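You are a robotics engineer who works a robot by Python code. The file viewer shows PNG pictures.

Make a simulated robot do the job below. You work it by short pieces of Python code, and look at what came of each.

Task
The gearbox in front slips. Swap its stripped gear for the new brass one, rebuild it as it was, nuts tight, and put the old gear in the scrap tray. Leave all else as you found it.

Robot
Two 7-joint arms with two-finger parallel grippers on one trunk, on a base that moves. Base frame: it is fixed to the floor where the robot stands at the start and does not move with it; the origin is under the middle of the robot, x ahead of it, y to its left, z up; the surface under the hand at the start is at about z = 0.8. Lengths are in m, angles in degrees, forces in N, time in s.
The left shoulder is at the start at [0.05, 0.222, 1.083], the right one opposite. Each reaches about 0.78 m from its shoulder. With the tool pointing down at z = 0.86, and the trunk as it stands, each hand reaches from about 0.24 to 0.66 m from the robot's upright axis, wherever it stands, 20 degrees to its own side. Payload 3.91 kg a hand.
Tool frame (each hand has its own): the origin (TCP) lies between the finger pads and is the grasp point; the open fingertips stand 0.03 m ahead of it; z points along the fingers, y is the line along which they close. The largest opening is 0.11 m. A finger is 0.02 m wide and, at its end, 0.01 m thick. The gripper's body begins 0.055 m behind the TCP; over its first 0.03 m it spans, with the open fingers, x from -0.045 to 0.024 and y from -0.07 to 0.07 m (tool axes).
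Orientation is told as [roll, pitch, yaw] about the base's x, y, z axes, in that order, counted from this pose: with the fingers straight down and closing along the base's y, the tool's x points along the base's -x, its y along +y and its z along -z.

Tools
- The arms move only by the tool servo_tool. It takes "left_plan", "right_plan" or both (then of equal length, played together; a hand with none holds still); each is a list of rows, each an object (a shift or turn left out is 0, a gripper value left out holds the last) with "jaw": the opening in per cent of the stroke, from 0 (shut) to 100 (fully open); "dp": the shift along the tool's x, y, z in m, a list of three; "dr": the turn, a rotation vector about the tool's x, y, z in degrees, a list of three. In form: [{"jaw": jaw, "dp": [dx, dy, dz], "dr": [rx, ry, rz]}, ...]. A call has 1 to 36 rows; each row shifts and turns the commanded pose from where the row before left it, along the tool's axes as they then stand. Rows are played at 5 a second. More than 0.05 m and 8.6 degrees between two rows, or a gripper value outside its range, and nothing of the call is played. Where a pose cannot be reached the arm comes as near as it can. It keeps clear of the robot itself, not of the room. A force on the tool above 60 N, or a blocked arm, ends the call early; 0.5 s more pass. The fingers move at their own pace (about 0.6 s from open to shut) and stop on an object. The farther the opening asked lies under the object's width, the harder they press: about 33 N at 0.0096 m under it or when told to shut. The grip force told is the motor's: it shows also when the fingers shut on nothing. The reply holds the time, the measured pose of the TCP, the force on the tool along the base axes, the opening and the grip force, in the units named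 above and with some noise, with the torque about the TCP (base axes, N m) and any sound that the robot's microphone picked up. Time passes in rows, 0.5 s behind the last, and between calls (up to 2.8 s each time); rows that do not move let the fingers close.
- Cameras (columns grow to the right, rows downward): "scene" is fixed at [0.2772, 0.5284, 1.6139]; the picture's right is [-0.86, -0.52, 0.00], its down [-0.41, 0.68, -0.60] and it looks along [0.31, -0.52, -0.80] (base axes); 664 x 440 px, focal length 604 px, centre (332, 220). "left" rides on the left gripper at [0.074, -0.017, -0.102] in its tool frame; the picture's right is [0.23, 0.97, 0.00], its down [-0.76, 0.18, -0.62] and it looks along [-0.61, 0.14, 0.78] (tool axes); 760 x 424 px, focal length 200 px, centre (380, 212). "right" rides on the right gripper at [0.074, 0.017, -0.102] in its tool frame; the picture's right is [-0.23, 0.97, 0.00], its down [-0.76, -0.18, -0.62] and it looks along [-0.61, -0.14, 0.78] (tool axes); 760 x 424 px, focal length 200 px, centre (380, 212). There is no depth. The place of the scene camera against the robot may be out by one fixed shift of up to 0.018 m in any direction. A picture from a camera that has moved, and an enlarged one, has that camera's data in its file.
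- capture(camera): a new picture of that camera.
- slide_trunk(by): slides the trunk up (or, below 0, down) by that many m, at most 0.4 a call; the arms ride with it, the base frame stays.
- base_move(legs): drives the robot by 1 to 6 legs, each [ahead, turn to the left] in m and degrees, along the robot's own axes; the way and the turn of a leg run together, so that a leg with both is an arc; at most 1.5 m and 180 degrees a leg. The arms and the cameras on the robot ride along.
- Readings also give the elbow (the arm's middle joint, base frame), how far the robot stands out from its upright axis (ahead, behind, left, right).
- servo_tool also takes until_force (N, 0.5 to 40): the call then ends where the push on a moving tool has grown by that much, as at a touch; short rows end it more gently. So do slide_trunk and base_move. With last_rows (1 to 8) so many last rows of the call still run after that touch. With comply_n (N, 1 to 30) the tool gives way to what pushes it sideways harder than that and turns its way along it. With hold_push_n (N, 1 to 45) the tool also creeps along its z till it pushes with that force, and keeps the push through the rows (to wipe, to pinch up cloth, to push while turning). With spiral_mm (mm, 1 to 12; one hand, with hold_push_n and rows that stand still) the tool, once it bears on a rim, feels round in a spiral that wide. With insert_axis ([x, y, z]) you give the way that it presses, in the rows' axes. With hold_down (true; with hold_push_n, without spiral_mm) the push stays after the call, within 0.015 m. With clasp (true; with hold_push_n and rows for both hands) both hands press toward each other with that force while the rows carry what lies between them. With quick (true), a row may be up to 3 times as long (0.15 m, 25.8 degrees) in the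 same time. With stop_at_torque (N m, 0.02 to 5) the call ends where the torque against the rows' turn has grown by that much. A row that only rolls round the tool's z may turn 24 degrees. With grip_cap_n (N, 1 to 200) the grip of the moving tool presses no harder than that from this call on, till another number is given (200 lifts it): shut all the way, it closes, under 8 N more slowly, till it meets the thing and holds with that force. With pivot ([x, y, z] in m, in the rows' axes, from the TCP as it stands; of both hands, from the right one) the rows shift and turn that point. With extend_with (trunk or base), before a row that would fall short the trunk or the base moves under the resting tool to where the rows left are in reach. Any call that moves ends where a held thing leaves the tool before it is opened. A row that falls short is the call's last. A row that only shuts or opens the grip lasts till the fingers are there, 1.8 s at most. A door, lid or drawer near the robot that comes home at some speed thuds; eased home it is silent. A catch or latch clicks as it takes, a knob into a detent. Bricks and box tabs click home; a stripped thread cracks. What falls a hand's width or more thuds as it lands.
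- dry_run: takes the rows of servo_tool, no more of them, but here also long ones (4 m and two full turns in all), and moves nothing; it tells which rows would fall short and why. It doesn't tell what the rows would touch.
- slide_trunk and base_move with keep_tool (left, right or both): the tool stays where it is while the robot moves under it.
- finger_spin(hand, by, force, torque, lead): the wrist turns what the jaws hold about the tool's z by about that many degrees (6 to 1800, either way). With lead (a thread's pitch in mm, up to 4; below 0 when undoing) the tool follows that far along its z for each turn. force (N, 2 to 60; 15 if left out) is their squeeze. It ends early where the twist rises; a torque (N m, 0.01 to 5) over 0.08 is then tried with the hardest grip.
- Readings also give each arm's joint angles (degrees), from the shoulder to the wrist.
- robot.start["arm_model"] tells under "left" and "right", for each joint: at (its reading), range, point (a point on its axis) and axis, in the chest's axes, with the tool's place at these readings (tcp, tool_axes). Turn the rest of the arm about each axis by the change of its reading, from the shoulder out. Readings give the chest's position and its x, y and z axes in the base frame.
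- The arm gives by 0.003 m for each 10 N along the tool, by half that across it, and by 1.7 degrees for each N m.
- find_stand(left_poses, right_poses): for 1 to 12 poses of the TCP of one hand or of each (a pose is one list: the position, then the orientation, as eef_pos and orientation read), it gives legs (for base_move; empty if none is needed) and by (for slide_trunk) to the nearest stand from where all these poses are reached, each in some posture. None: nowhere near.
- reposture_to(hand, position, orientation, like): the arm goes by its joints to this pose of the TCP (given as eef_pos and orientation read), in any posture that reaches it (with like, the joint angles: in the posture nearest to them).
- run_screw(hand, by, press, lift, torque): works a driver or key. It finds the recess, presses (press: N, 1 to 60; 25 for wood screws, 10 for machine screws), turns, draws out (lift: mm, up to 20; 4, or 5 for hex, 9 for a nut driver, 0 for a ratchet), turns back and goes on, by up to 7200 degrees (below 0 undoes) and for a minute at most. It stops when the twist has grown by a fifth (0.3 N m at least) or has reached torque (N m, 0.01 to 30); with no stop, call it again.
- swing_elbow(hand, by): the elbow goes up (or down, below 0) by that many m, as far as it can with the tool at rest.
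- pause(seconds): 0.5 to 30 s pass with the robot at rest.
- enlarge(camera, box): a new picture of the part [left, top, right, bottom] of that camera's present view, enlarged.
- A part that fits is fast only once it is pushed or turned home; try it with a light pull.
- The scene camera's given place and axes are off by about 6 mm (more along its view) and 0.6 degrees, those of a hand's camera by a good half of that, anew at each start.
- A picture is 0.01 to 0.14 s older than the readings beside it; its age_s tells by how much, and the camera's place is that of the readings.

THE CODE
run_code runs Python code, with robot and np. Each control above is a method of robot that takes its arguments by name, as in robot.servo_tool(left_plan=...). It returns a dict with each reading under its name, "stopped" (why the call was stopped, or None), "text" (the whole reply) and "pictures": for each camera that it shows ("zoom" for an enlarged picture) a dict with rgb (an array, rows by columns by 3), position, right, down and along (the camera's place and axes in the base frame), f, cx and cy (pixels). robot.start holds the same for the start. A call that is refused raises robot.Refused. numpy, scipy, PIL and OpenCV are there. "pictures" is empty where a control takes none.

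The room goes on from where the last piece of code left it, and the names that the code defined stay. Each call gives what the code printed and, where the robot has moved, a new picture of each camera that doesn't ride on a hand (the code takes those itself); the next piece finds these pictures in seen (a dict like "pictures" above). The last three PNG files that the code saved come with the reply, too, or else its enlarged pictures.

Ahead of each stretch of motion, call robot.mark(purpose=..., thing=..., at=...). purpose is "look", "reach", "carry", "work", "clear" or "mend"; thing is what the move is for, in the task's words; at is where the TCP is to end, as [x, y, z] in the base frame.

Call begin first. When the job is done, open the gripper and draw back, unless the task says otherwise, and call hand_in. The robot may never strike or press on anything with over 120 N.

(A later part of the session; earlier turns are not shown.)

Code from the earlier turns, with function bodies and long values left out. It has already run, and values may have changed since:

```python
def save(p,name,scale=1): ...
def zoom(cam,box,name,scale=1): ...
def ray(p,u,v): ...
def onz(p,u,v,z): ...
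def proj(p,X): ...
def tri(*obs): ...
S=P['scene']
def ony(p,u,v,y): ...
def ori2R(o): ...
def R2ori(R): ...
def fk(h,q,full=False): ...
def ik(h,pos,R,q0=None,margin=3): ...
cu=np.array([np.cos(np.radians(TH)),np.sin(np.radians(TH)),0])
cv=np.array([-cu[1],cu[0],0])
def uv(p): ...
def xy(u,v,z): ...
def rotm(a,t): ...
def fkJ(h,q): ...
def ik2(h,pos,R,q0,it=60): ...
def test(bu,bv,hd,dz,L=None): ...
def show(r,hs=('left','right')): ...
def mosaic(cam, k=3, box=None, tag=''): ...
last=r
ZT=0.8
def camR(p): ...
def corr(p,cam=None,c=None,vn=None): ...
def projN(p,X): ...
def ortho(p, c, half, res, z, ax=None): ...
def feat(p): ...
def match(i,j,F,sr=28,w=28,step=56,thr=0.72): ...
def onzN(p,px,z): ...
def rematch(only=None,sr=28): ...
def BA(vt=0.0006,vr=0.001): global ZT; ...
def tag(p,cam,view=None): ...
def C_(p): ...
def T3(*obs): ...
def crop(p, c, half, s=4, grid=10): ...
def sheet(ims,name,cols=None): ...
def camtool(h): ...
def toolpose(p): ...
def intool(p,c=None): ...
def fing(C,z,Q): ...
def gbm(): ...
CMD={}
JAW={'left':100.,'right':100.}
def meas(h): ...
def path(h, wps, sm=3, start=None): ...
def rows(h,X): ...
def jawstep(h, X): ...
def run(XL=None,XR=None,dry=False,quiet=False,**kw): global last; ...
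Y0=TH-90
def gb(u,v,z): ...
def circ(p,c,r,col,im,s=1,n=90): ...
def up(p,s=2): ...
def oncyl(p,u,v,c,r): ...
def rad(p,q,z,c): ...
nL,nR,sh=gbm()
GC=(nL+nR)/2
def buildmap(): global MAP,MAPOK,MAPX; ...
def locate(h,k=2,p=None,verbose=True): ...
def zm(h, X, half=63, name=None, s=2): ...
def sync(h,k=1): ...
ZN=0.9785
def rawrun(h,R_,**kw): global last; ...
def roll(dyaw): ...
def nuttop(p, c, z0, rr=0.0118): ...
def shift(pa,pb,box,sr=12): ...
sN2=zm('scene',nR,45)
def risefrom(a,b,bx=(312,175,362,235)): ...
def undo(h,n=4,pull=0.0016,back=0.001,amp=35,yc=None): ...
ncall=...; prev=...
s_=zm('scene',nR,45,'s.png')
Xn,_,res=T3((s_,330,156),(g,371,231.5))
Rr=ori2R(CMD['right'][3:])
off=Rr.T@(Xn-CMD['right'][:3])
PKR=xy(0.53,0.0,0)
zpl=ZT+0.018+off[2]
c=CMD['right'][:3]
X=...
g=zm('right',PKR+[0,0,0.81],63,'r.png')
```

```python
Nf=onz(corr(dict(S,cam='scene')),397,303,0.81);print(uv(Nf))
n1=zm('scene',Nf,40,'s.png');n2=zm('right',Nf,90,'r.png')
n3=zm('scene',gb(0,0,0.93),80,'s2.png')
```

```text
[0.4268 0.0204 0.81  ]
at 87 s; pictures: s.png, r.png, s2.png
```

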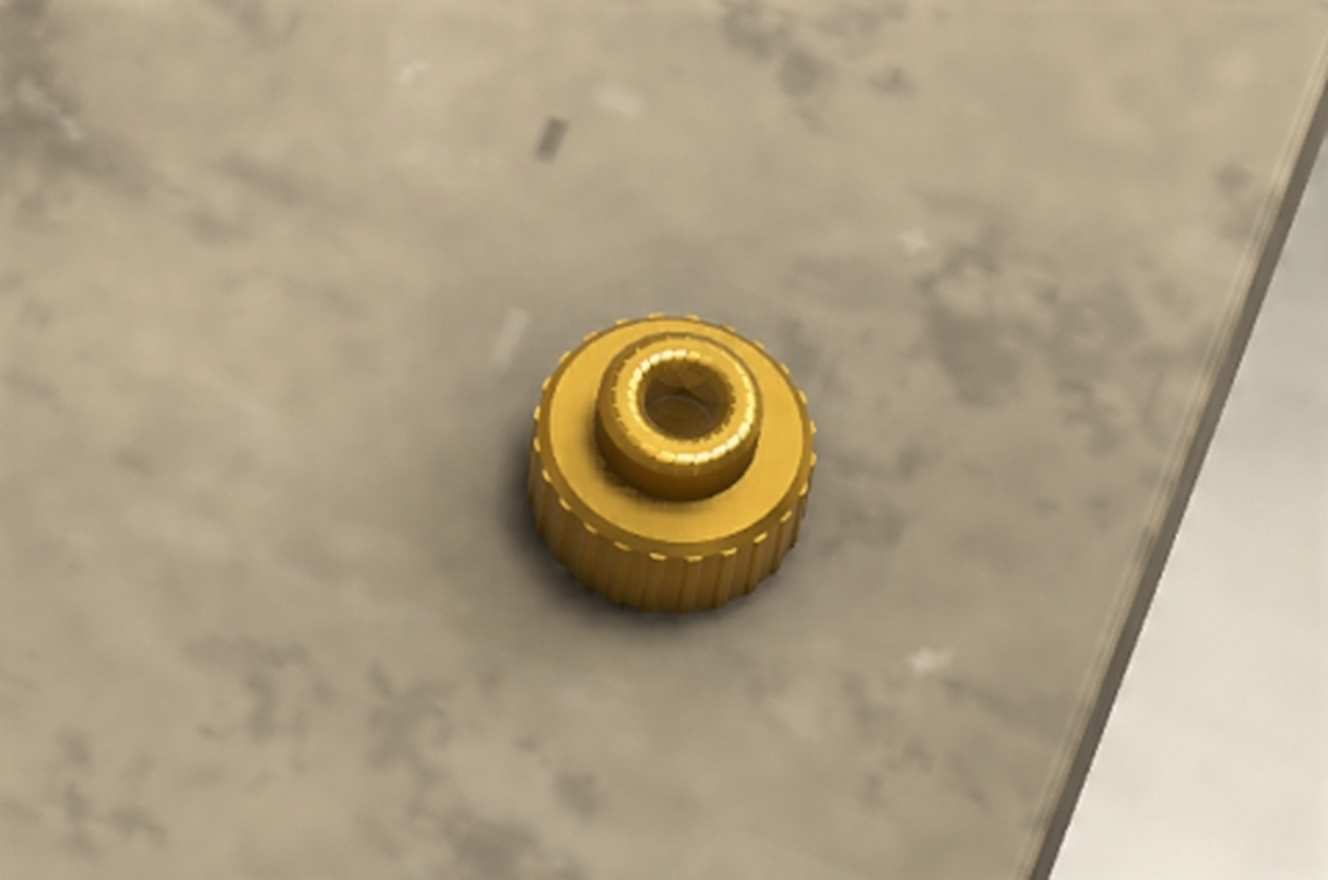

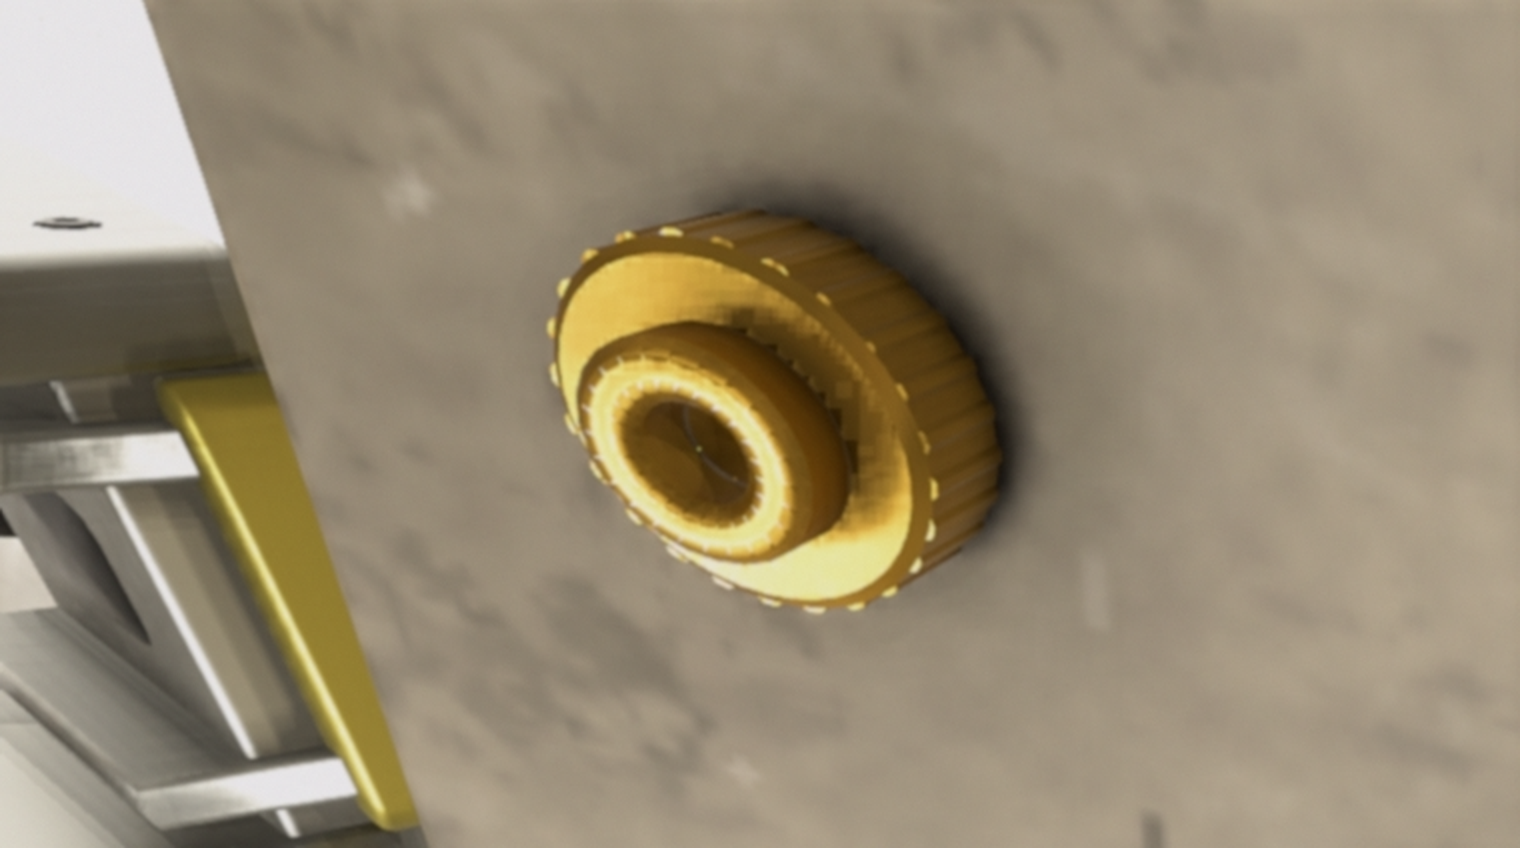

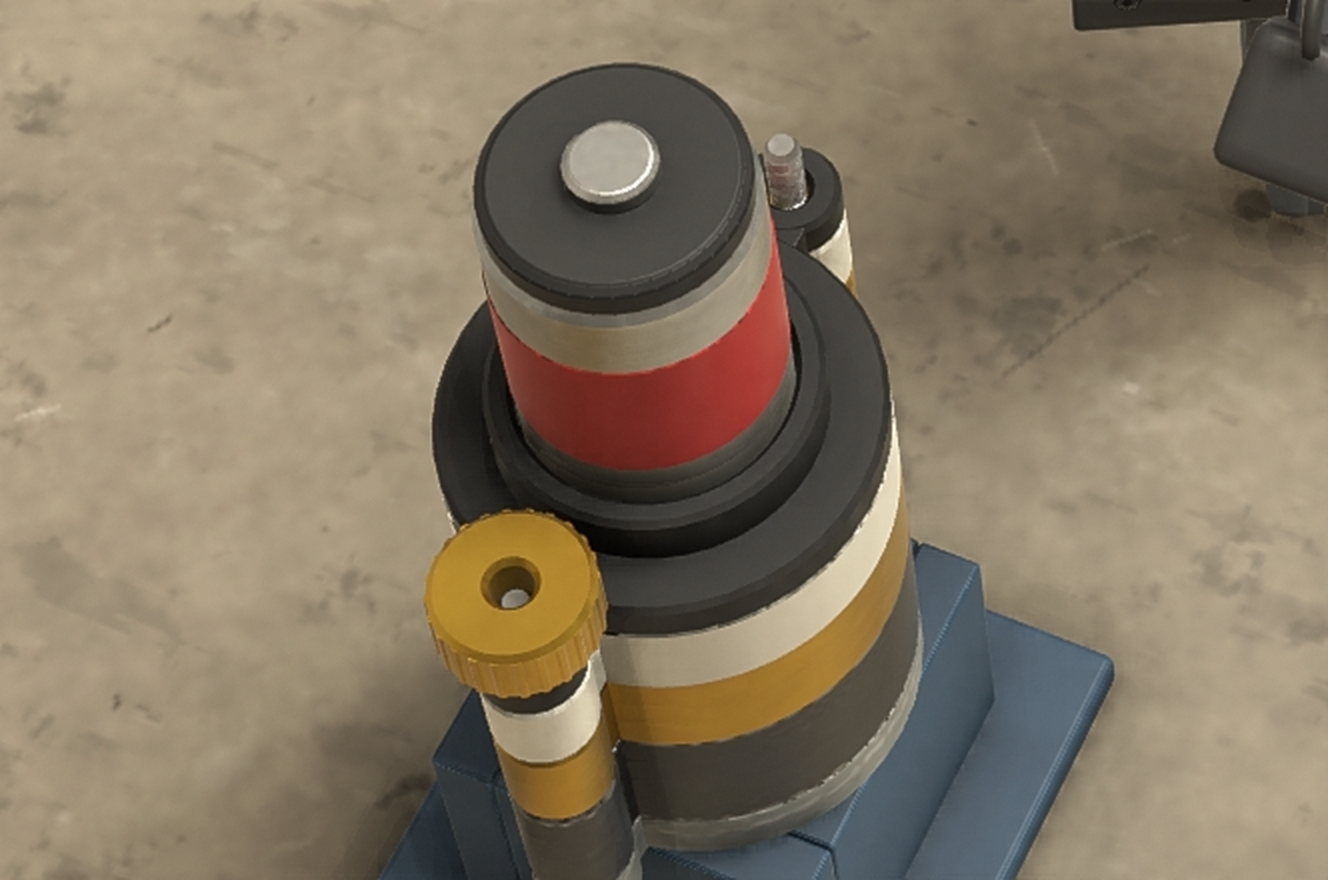

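```python
Nf,Nuv,res=T3((n1,342.5,199.5),(n2,344,231));print('fallen nut collar top',Nf,Nuv,res,'height',Nf[2]-ZT)
nL2=onz(corr(n3),255.5,291,0.9576);print('left nut',uv(nL2-GC)*1e3,'right rod',uv(onz(corr(n3),390.5,72.5,0.9533)-GC)*1e3)
sync('left')
X=path('left',[(np.r_[nL2[:2],1.05],Y0-35,34,0.025)])
run(XL=X,dry=True)
CP=np.array(last['chest position']);CA=np.array(last['chest axes']).T
def tochest(pos,ori):return CA.T@(pos-CP),CA.T@ori2R(ori)
q0=np.array(last['left_joint angles'])
for s in ([90,30,-85,105,90,-95,-10],q0):
    print(ik2('left',*tochest(np.r_[nL2[:2],ZN],[0,0,Y0]),s))
via=xy(0.56,0.30,1.10)
q1=ik2('left',*tochest(via,[0,0,Y0-10]),[90,30,-85,105,90,-95,-10])[0];print(q1)
for t in np.linspace(0,1,9):
    T,R_,J,ps=fkJ('left',q0+(q1-q0)*t);print(uv(CP+CA@T),np.round(R2ori(CA@R_)),uv(CP+CA@ps[3]))
```

```text
fallen nut collar top [0.4191 0.0769 0.8167] [0.4257 0.0193 0.8167] [array([ 0.5, -0.8]), array([ 0.4, -1.2])] height 0.017477429237585218
left nut [ -0.0621  42.3282 957.6   ] right rod [ -1.0194 -42.5551 953.3   ]
left seen uvz [0.5406 0.4669 1.1044] ori [ 0.    0.04 14.74] tip(gb) mm [ -42.7  305.2 1079.4] n 589 sd [0.05 0.04 0.04] -CMD mm [-0.2 -0.1  0.9]
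19 rows: every row is in reach
(array([ 110.4786,   38.73  , -104.836 ,  115.2723,  103.7171,  -81.8325,
        -23.477 ]), np.float64(3.6501413967753816e-13), np.float64(28.72767981039385), array([0.2807, 0.3933, 0.0807]))
(array([-55.986 , 145.8887,  59.1926, 115.2592, 112.0083, -70.2517,
       -27.3152]), np.float64(1.7863075510126524e-13), np.float64(1.1112535332278242), array([0.268 , 0.3749, 0.1347]))
[ 132.2398   53.5922 -108.1603  112.2603  118.6567  -96.3757  -50.6648]
[0.5409 0.4675 1.1036] [-0. -0. 15.] [0.2594 0.5248 1.2614]
[0.5124 0.4938 1.0911] [-7. -3. 12.] [0.2185 0.5393 1.2272]
[0.5029 0.492  1.0683] [-14.  -7.   5.] [0.2032 0.5501 1.1834]
[0.5124 0.4662 1.0491] [-20. -13.  -7.] [0.2143 0.5568 1.1432]
[0.5319 0.4239 1.0425] [-21. -19. -22.] [0.2464 0.5588 1.1187]
[0.5501 0.3755 1.0489] [-16. -23. -42.] [0.2893 0.5552 1.1176]
[0.5604 0.3323 1.0631] [ -9. -21. -62.] [0.3303 0.5453 1.1423]
[0.5627 0.3048 1.08  ] [ -2. -13. -80.] [0.3572 0.5285 1.1888]
[0.56 0.3  1.1 ] [ -0.  -0. -92.] [0.3609 0.5048 1.2485]
at 87 s; pictures: scene
```

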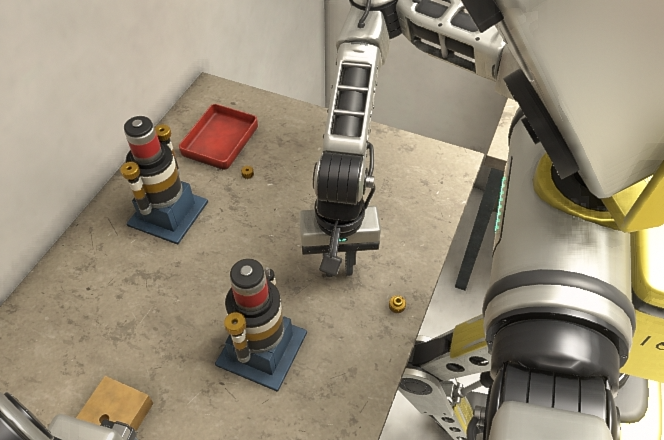

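```python
robot.mark(purpose='reach',thing='left nut',at=[float(nL2[0]),float(nL2[1]),ZN])
via=xy(0.575,0.265,1.09)
r=robot.reposture_to(hand='left',position=[float(a) for a in via],orientation=[0,0,Y0-25],like=[120,45,-100,112,112,-95,-52]);last=r;show(r,['left'])
assert not r['stopped']
sync('left')
r=run(XL=path('left',[(np.r_[nL2[:2],1.02],Y0-35,32,0.025)]))
assert not r['stopped']
sync('left')
g=zm('left',nL2,63)
im=up(g);circ(corr(g),nL2,0.0118,'lime',im,2);circ(corr(g),nL2,0.0043,'lime',im,2,20);im.save('l.png')
```

```text
t 92.1 stopped None
left [0.5341, 0.341, 1.0893] [0.2, 0.1, -107.1] F [0.5, -0.3, -0.1] T [-0.03, -0.01, 0.02] gap 0.1099 0.1 q [121.4, 48.3, -97.4, 110.8, 115.1, -97.5, -58.9]
left seen uvz [0.5749 0.2658 1.0909] ori [   0.17    0.05 -107.09] tip(gb) mm [  -8.2  104.1 1065.9] n 428 sd [0.07 0.07 0.05] -CMD mm [  34.4 -201.1  -13.5]
left uvz [0.5822 0.2032 1.018 ] ori [  -0.28    0.17 -117.28] err mm [-1.  -0.8 -2. ] F [0.5, -0.3, 0.3] T [0.03, 0.01, -0.03] gap 0.0358 0.0 q [112.8, 38.5, -100.1, 113.3, 108.0, -87.4, -59.2]
6 rows None ['time_s: 93.7', "left joints allow a turn about the tool's z of: [110.0, -250.0]"]
left seen uvz [0.5837 0.2039 1.0188] ori [  -0.26    0.17 -117.26] tip(gb) mm [  0.4  42.3 993.8] n 353 sd [0.06 0.04 0.04] -CMD mm [ 0.6 -0.2 -1.2]
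at 94 s; pictures: scene, l.png
```

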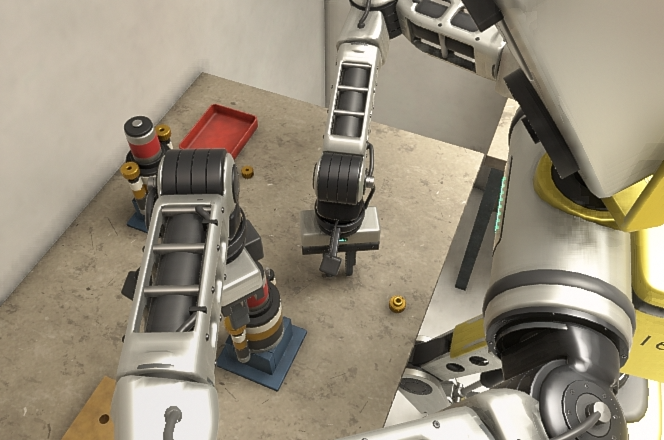

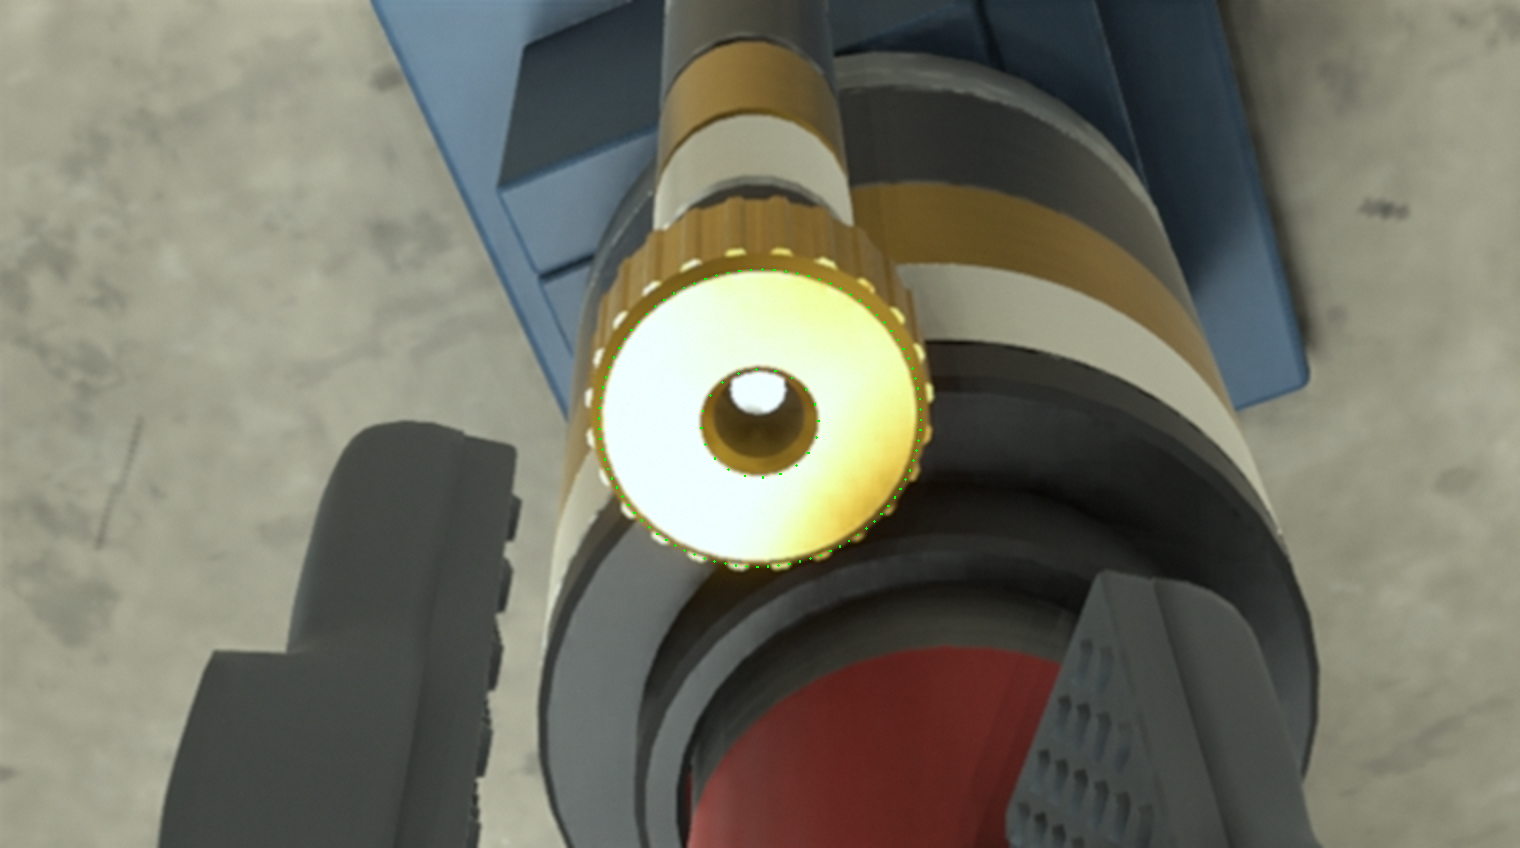

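```python
r=run(XL=path('left',[(np.r_[nL2[:2],0.99],Y0-35,None,0.02),(np.r_[nL2[:2],ZN],None,None,0.01)],sm=2));assert not r['stopped']
sync('left');g0=zm('left',nL2,63)
robot.mark(purpose='work',thing='left nut',at=[float(nL2[0]),float(nL2[1]),ZN+0.004])
r=robot.finger_spin(hand='left',by=-70,force=25,torque=0.8,lead=-0.8);last=r
print(r['stopped'],r['text'].split('\n')[-3:],r['left_finger_gap']);assert not r['stopped']
JAW['left']=r['left_finger_gap']/0.0011
sync('left');g1=zm('left',nL2,63)
r=undo('left',pull=0.0006,back=0);assert not r['stopped']
g2=zm('left',nL2,63)
ims=[]
for g in (g1,g2):
    im=up(g);circ(corr(g),nL2,0.0118,'lime',im,2);circ(corr(g),nL2,0.0043,'lime',im,2,20);ims.append(im.crop((380,0,1140,848)))
sheet(ims,'l.png')
```

```text
left uvz [0.5807 0.2034 0.981 ] ori [   0.38    0.07 -117.2 ] err mm [-2.5 -0.6  2.5] F [-1.2, 1.4, 4.9] T [-0.05, -0.03, -0.05] gap 0.0352 0.1 q [108.4, 39.3, -102.2, 115.7, 102.6, -83.3, -57.7]
4 rows None ['time_s: 94.8', "left joints allow a turn about the tool's z of: [110.0, -250.0]"]
left seen uvz [0.5821 0.2043 0.9813] ori [   0.35   -0.01 -117.17] tip(gb) mm [ -1.   42.6 956.3] n 328 sd [0.05 0.04 0.04] -CMD mm [-1.1  0.3  2.8]
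None ['chest axes: [[0.967, 0.2549, 0.0], [-0.2549, 0.967, 0.0], [0.0, 0.0, 1.0]]', 'fingers rolled: -70.0', 'strokes: 2'] 0.038
left seen uvz [0.583  0.2039 0.9815] ori [ -0.11  -0.32 -47.34] tip(gb) mm [ -0.2  42.1 956.5] n 318 sd [0.05 0.04 0.03] -CMD mm [ 0.9 -0.4  0.2]
left 34 rows None F [2.9, 1.0, 0.1] mean [2.1, 1.27, 0.67] T [0.08, -0.14, 0.01] gap 0.0244 13.7 ori [0.0, -0.3, -47.0] ['time_s: 111.0']
left seen uvz [0.5835 0.2041 0.9827] ori [ -0.1   -0.25 -47.09] tip(gb) mm [  0.3  42.3 957.7] n 330 sd [0.04 0.04 0.03] -CMD mm [0.5 0.2 1.2]
at 111 s; pictures: scene, l.png
```

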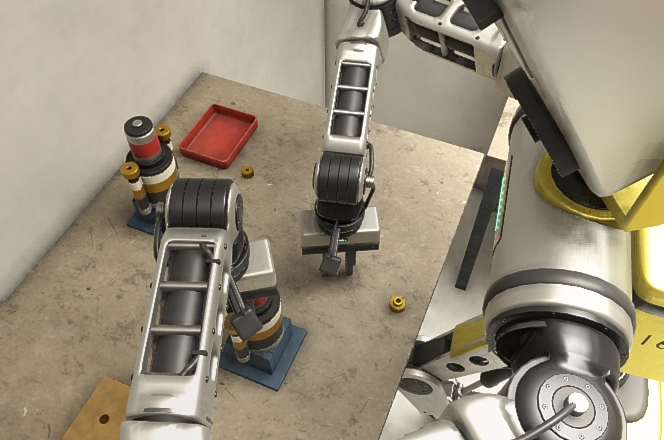

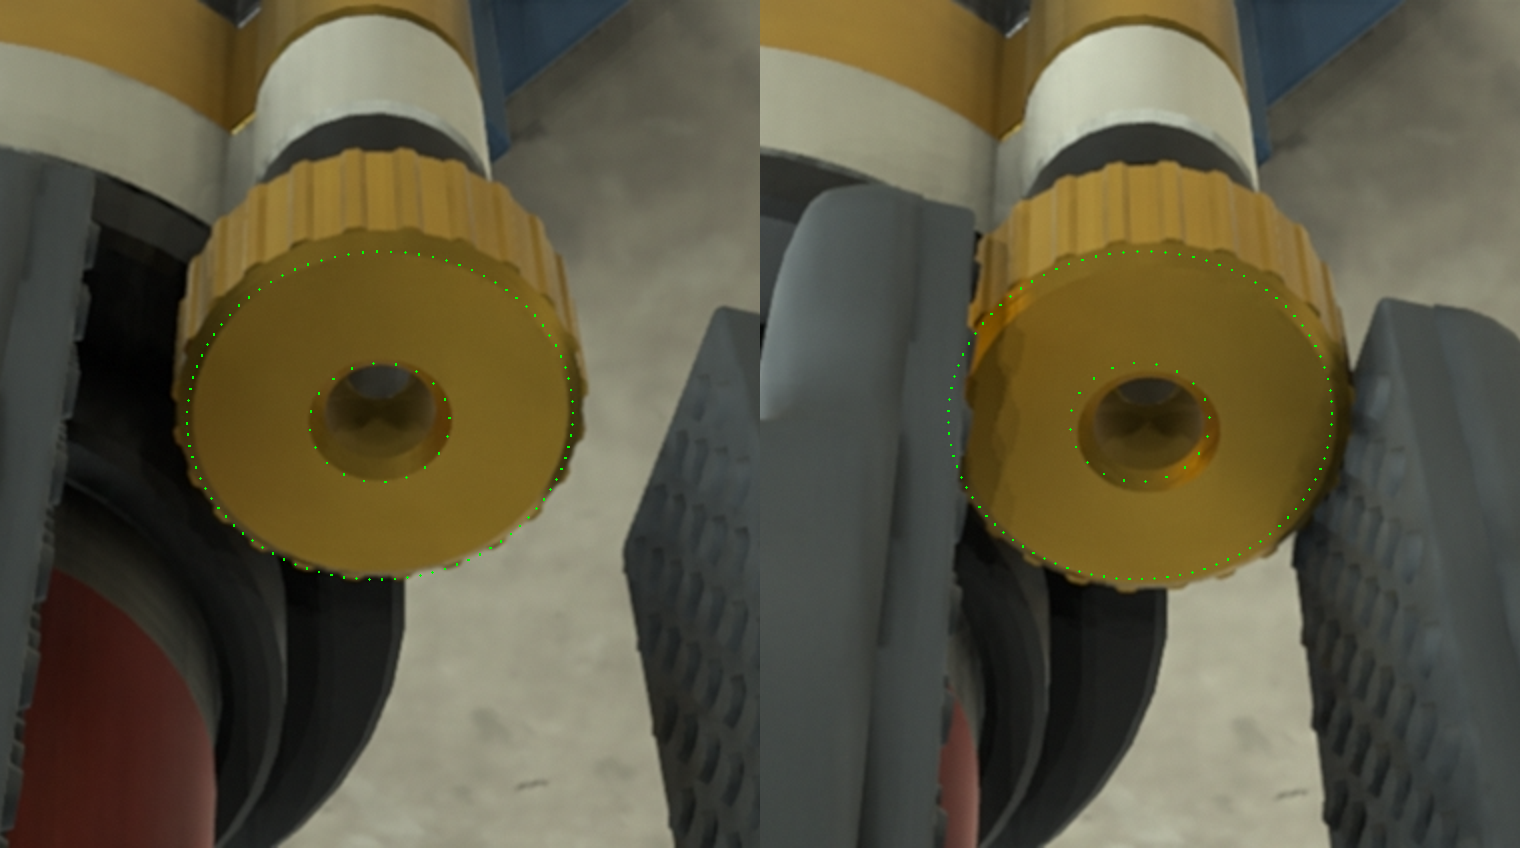

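```python
robot.mark(purpose='work',thing='left nut',at=[float(nL2[0]),float(nL2[1]),0.9825])
for k in range(4):
    r=undo('left',pull=0,back=0.0007 if k==0 else 0,amp=35);assert not r['stopped']
g3=zm('left',nL2,63)
im=up(g3);c=np.r_[nL2[:2],0.9576+1470/360*0.0008];circ(corr(g3),c,0.0118,'lime',im,2);circ(corr(g3),c,0.0043,'lime',im,2,20);im.save('l.png')
```

```text
left 33 rows None F [2.8, 1.4, 2.1] mean None T [0.11, -0.12, -0.03] gap 0.024 11.3 ori [0.1, -0.2, -47.2] ['time_s: 121.2']
left seen uvz [0.5842 0.2041 0.9815] ori [  0.08  -0.12 -47.3 ] tip(gb) mm [  1.   42.4 956.5] n 330 sd [0.04 0.04 0.03] -CMD mm [ 0.7 -0.  -1.1]
left 32 rows None F [2.0, 1.9, 1.0] mean None T [-0.02, -0.12, 0.01] gap 0.0236 10.8 ori [0.0, -0.3, -47.2] ['time_s: 131.3']
left seen uvz [0.5838 0.2037 0.9817] ori [ -0.04  -0.29 -47.23] tip(gb) mm [  0.6  41.9 956.7] n 330 sd [0.04 0.04 0.03] -CMD mm [-0.4 -0.3  0.1]
left 32 rows None F [4.0, -0.2, 0.7] mean None T [0.06, -0.06, -0.05] gap 0.0243 13.0 ori [0.0, -0.2, -47.2] ['time_s: 141.8']
left seen uvz [0.5841 0.2038 0.9817] ori [ -0.04  -0.17 -47.24] tip(gb) mm [  0.9  42.1 956.7] n 330 sd [0.04 0.04 0.03] -CMD mm [0.3 0.1 0. ]
left 32 rows None F [1.9, 1.2, 0.6] mean None T [0.12, -0.14, -0.03] gap 0.0235 10.7 ori [-0.1, -0.3, -47.2] ['time_s: 151.7']
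left seen uvz [0.584  0.2039 0.9815] ori [ -0.12  -0.26 -47.2 ] tip(gb) mm [  0.7  42.1 956.5] n 328 sd [0.04 0.04 0.03] -CMD mm [-0.1  0.1 -0.2]
at 152 s; pictures: scene, l.png
```

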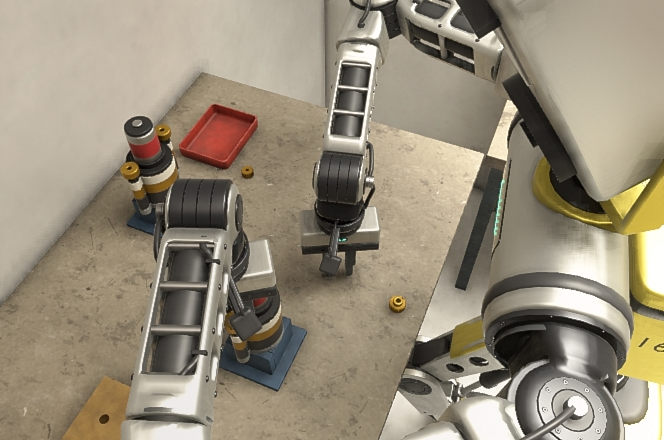

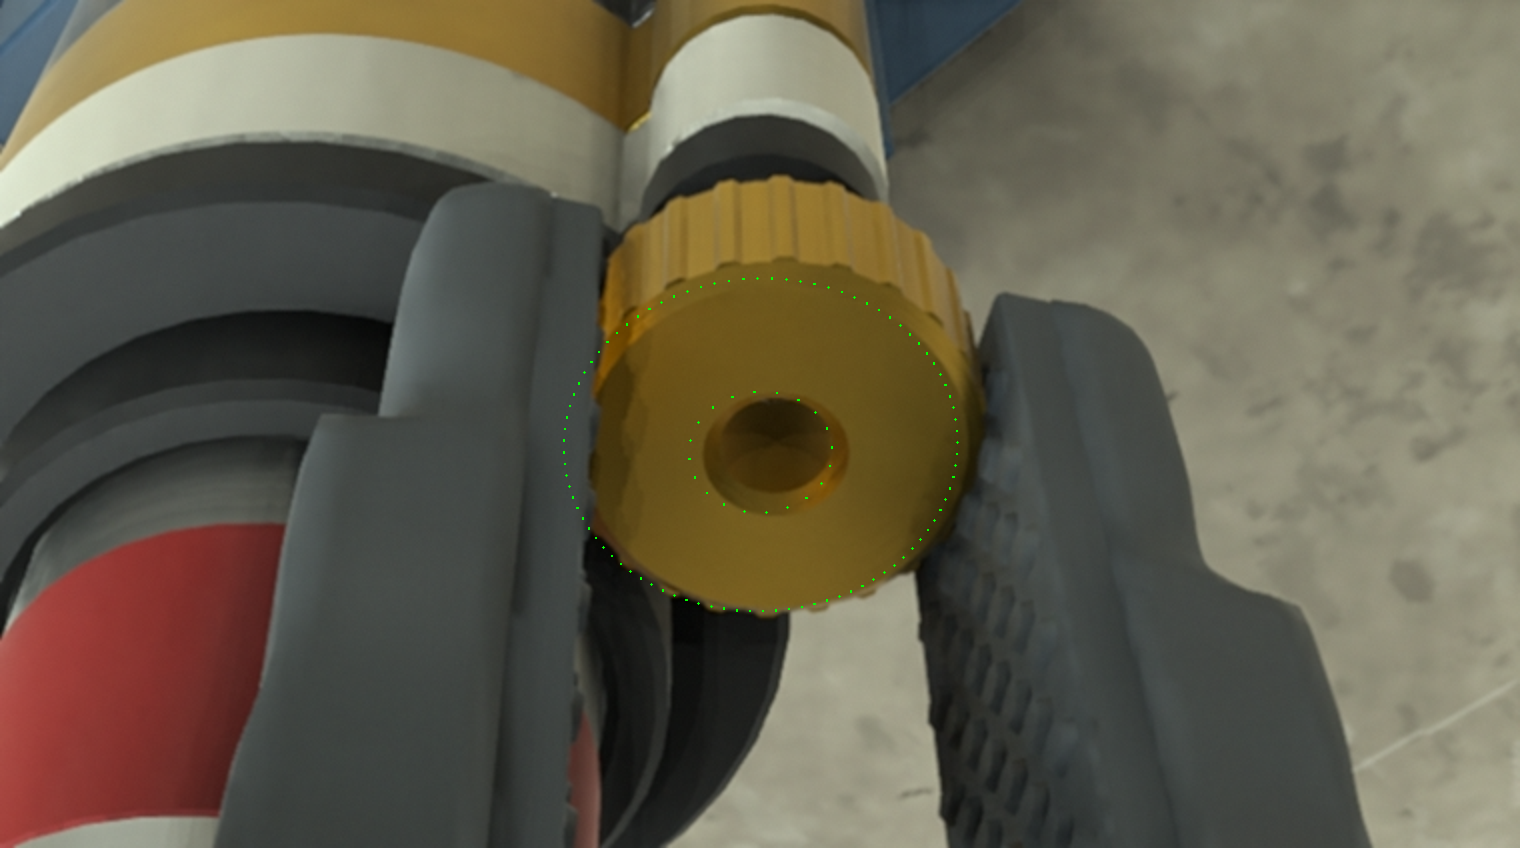

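```python
z0=CMD['left'][2]
r=undo('left',n=3,pull=0.0018,back=0);assert not r['stopped']
print('hand rose',(CMD['left'][2]-z0)*1e3)
g3=zm('left',nL2,63)
im=up(g3);c=np.r_[nL2[:2],0.9576+1680/360*0.0008];circ(corr(g3),c,0.0118,'lime',im,2);circ(corr(g3),c,0.0043,'lime',im,2,20);im.save('l.png')
```

```text
left 27 rows None F [2.1, 0.5, 0.7] mean [2.65, 0.37, -0.34] T [0.01, -0.1, -0.01] gap 0.0242 13.3 ori [0.1, -0.5, -46.9] ['time_s: 159.6']
left seen uvz [0.5834 0.204  0.9828] ori [  0.1   -0.43 -46.86] tip(gb) mm [  0.3  42.2 957.8] n 333 sd [0.04 0.04 0.03] -CMD mm [-0.5  0.1  1.3]
hand rose 1.2910794328954145
at 160 s; pictures: scene, l.png
```

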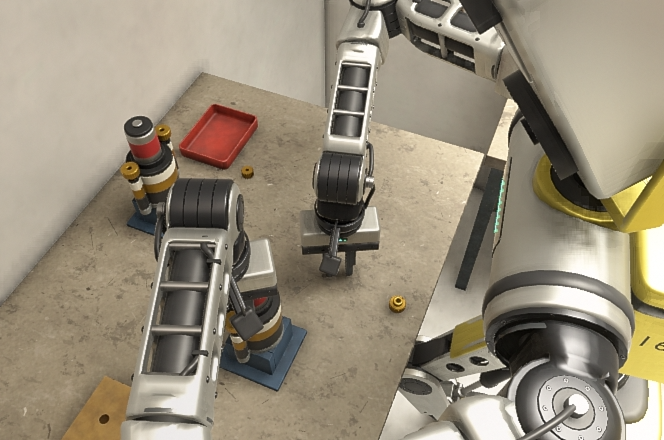

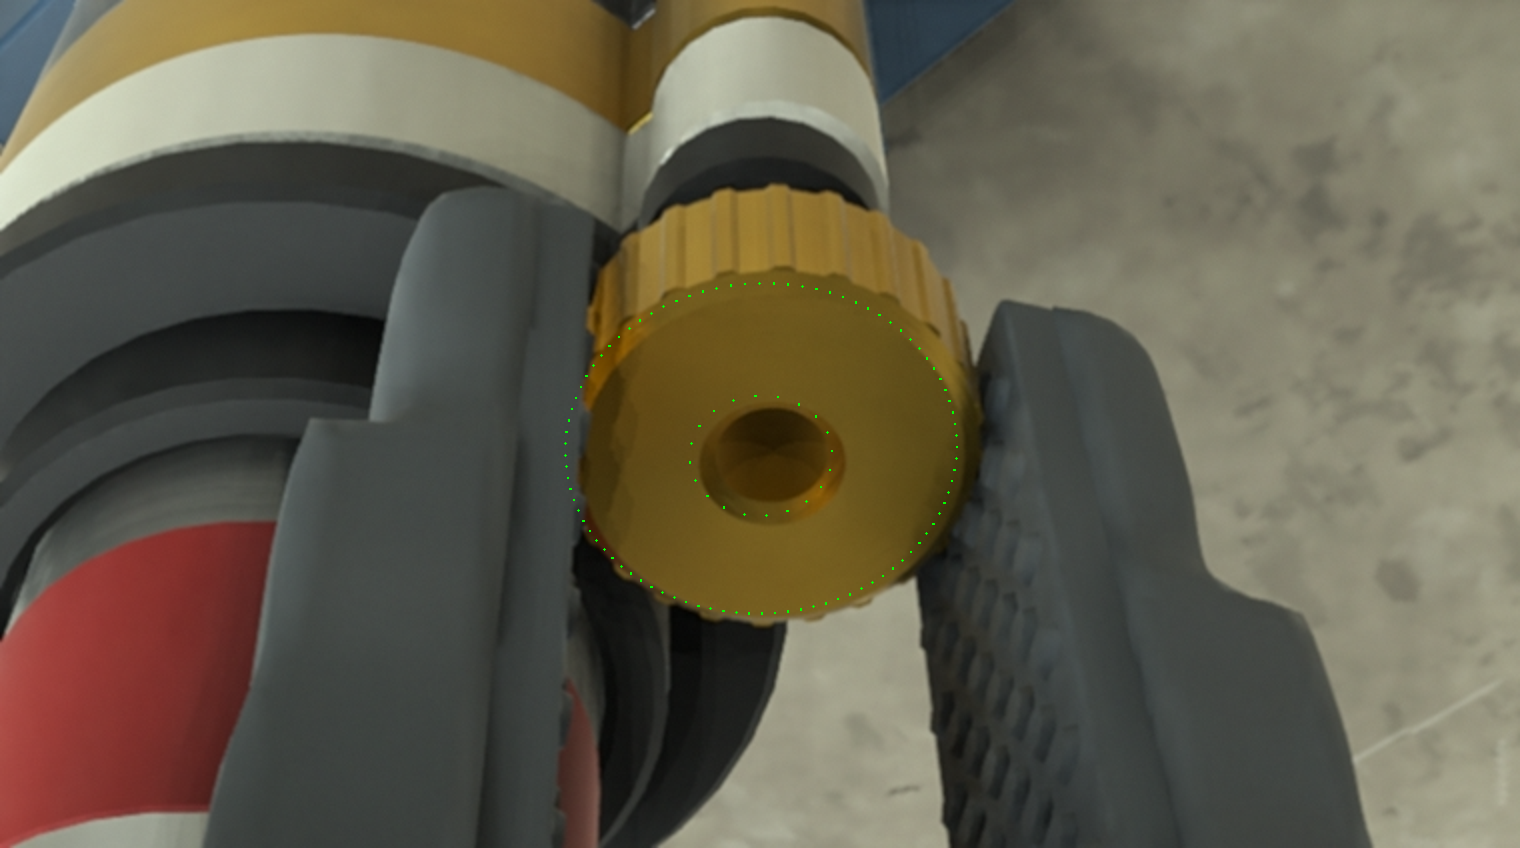

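```python
PKL=xy(0.52,0.33,0)
robot.mark(purpose='carry',thing='left nut',at=[float(PKL[0]),float(PKL[1]),0.838])
X=path('left',[(CMD['left'][:3]+[0,0,0.022],Y0+28,None,0.004)],sm=1)
X=np.vstack([np.r_[CMD['left'],0],X]);X[:,6]=0
r=run(XL=X,until_force=5);sync('left')
g=zm('left',nL2+[0,0,0.025],63,'l.png');s_=zm('scene',nL2,45,'s.png')
```

```text
left uvz [0.5829 0.2031 1.0045] ori [ -0.34   0.29 -54.21] err mm [-0.5 -0.9 -0.2] F [0.3, 0.1, -0.4] T [0.02, -0.02, 0.02] gap 0.0 25.7 q [97.2, 39.1, -84.2, 113.9, 99.7, -97.3, 6.7]
7 rows stopped in row 7 (left hand): the held thing left the tool; the commanded pose is now the measured one ['time_s: 162.0', "left joints allow a turn about the tool's z of: [180.0, -170.0]", 'stopped in row 7 (left hand): the held thing left the tool; the commanded pose is now the measured one']
left seen uvz [0.5824 0.2035 1.0052] ori [ -0.33   0.33 -54.24] tip(gb) mm [ -1.   41.9 980.2] n 372 sd [0.05 0.05 0.03] -CMD mm [-0.5  0.4  0.7]
at 162 s; pictures: scene, l.png, s.png
```

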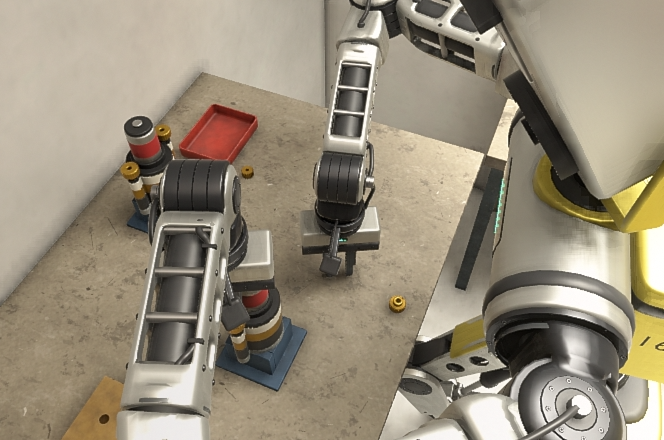

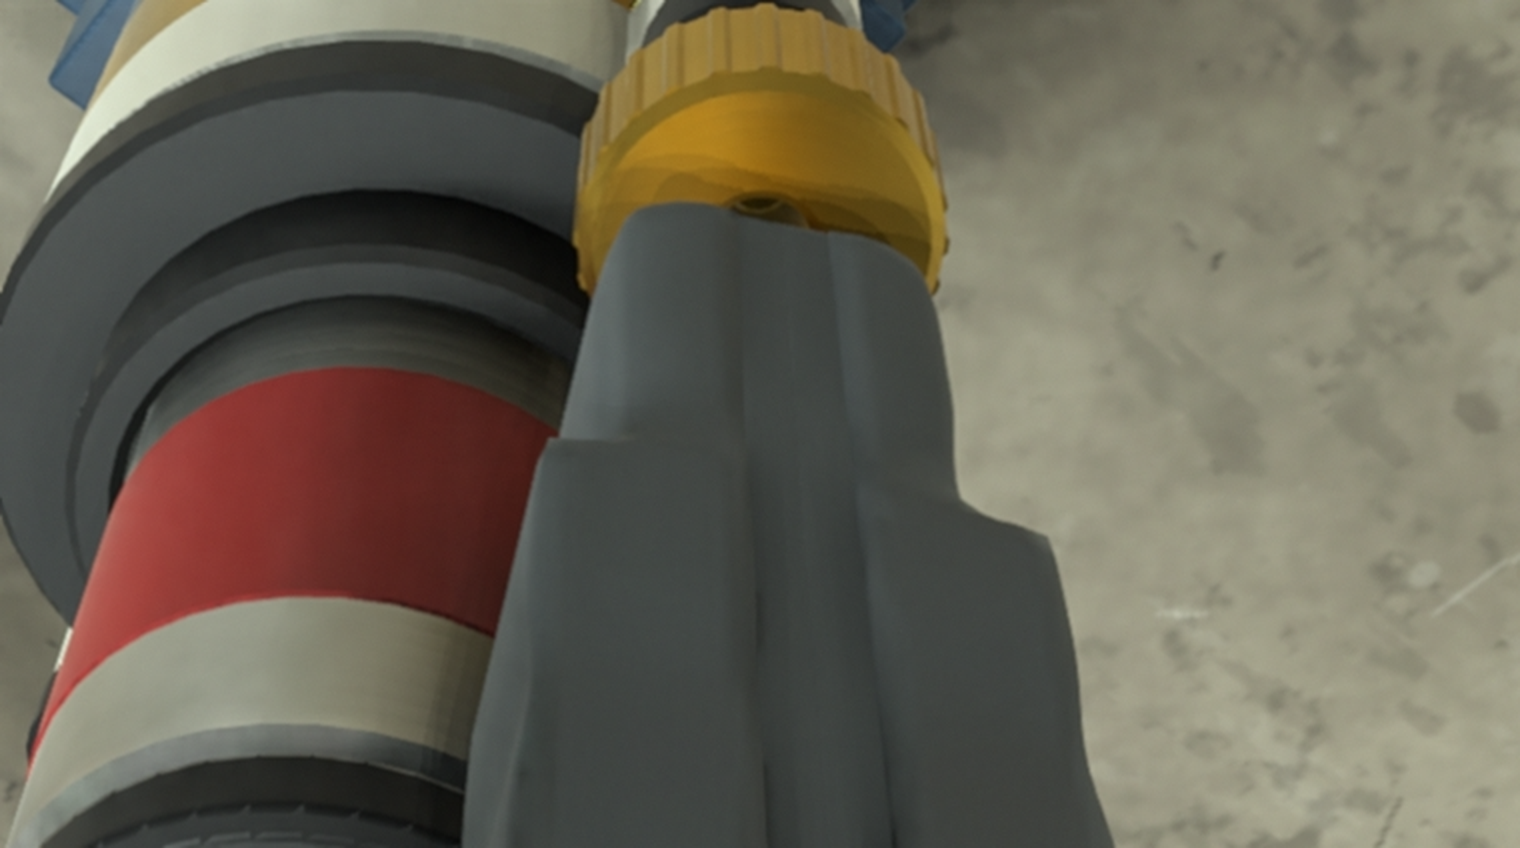

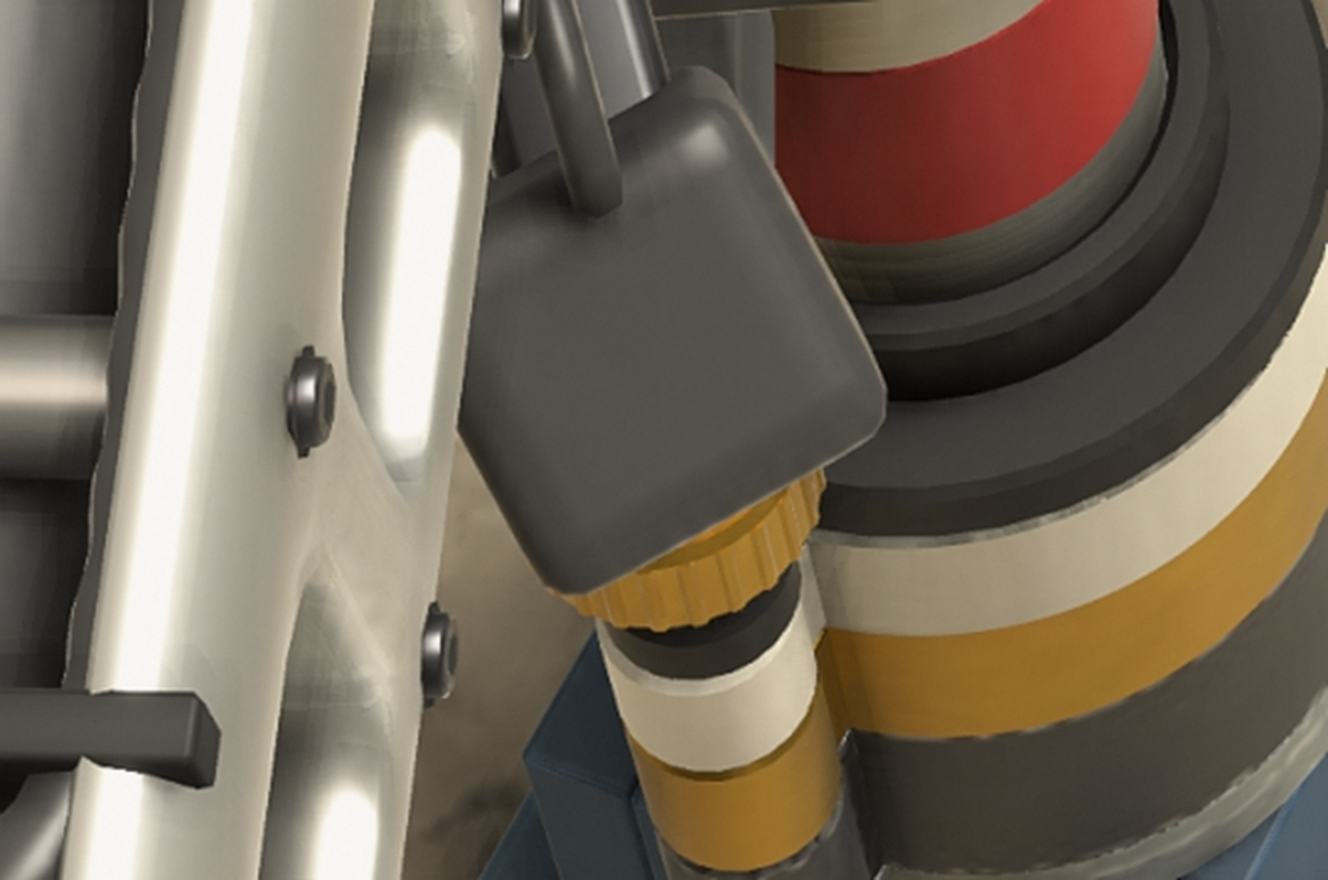

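```python
ims=[]
im=up(g)
for z,col in ((0.9576,'red'),(0.9614,'lime')):
    circ(corr(g),np.r_[nL2[:2],z],0.0118,col,im,2)
im.save('l.png')
im=up(s_)
for z,col in ((0.9576,'red'),(0.9614,'lime')):
    circ(corr(s_),np.r_[nL2[:2],z-0.0108],0.0128,col,im,2)
im.save('s.png')
print(last['text'])
```

```text
time_s: 162.0
left_eef_pos: [0.5506, 0.2799, 1.0049]
left_orientation: [-0.3, 0.3, -54.2]
left_force: [0.3, 0.1, -0.4]
left_torque: [0.02, -0.02, 0.02]
left_finger_gap: 0.0
left_finger_force: 25.7
left_joint angles: [97.2, 39.1, -84.2, 113.9, 99.7, -97.3, 6.7]
left_elbow: [0.3966, 0.5224, 1.1548]
right_eef_pos: [0.5254, 0.0704, 0.8351]
right_orientation: [-0.1, 0.1, -54.8]
right_force: [0.2, 0.2, -0.6]
right_torque: [0.02, 0.0, 0.02]
right_finger_gap: 0.0202
right_finger_force: 0.1
right_joint angles: [87.6, 29.1, -108.8, 124.2, -103.2, 74.7, -13.3]
right_elbow: [0.6114, -0.1929, 1.1051]
left joints allow a turn about the tool's z of: [180.0, -170.0]
trunk travel left (down, up): [-0.365, 0.117]
robot x, y, heading: [0.2123, 0.064, 15.0]
stands out: [0.442, 0.293, 0.455, 0.415]
chest position: [0.2142, 0.063, 1.123]
chest axes: [[0.967, 0.2549, 0.0], [-0.2549, 0.967, 0.0], [0.0, 0.0, 1.0]]
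stopped in row 7 (left hand): the held thing left the tool; the commanded pose is now the measured one
at 162 s; pictures: l.png, s.png
```

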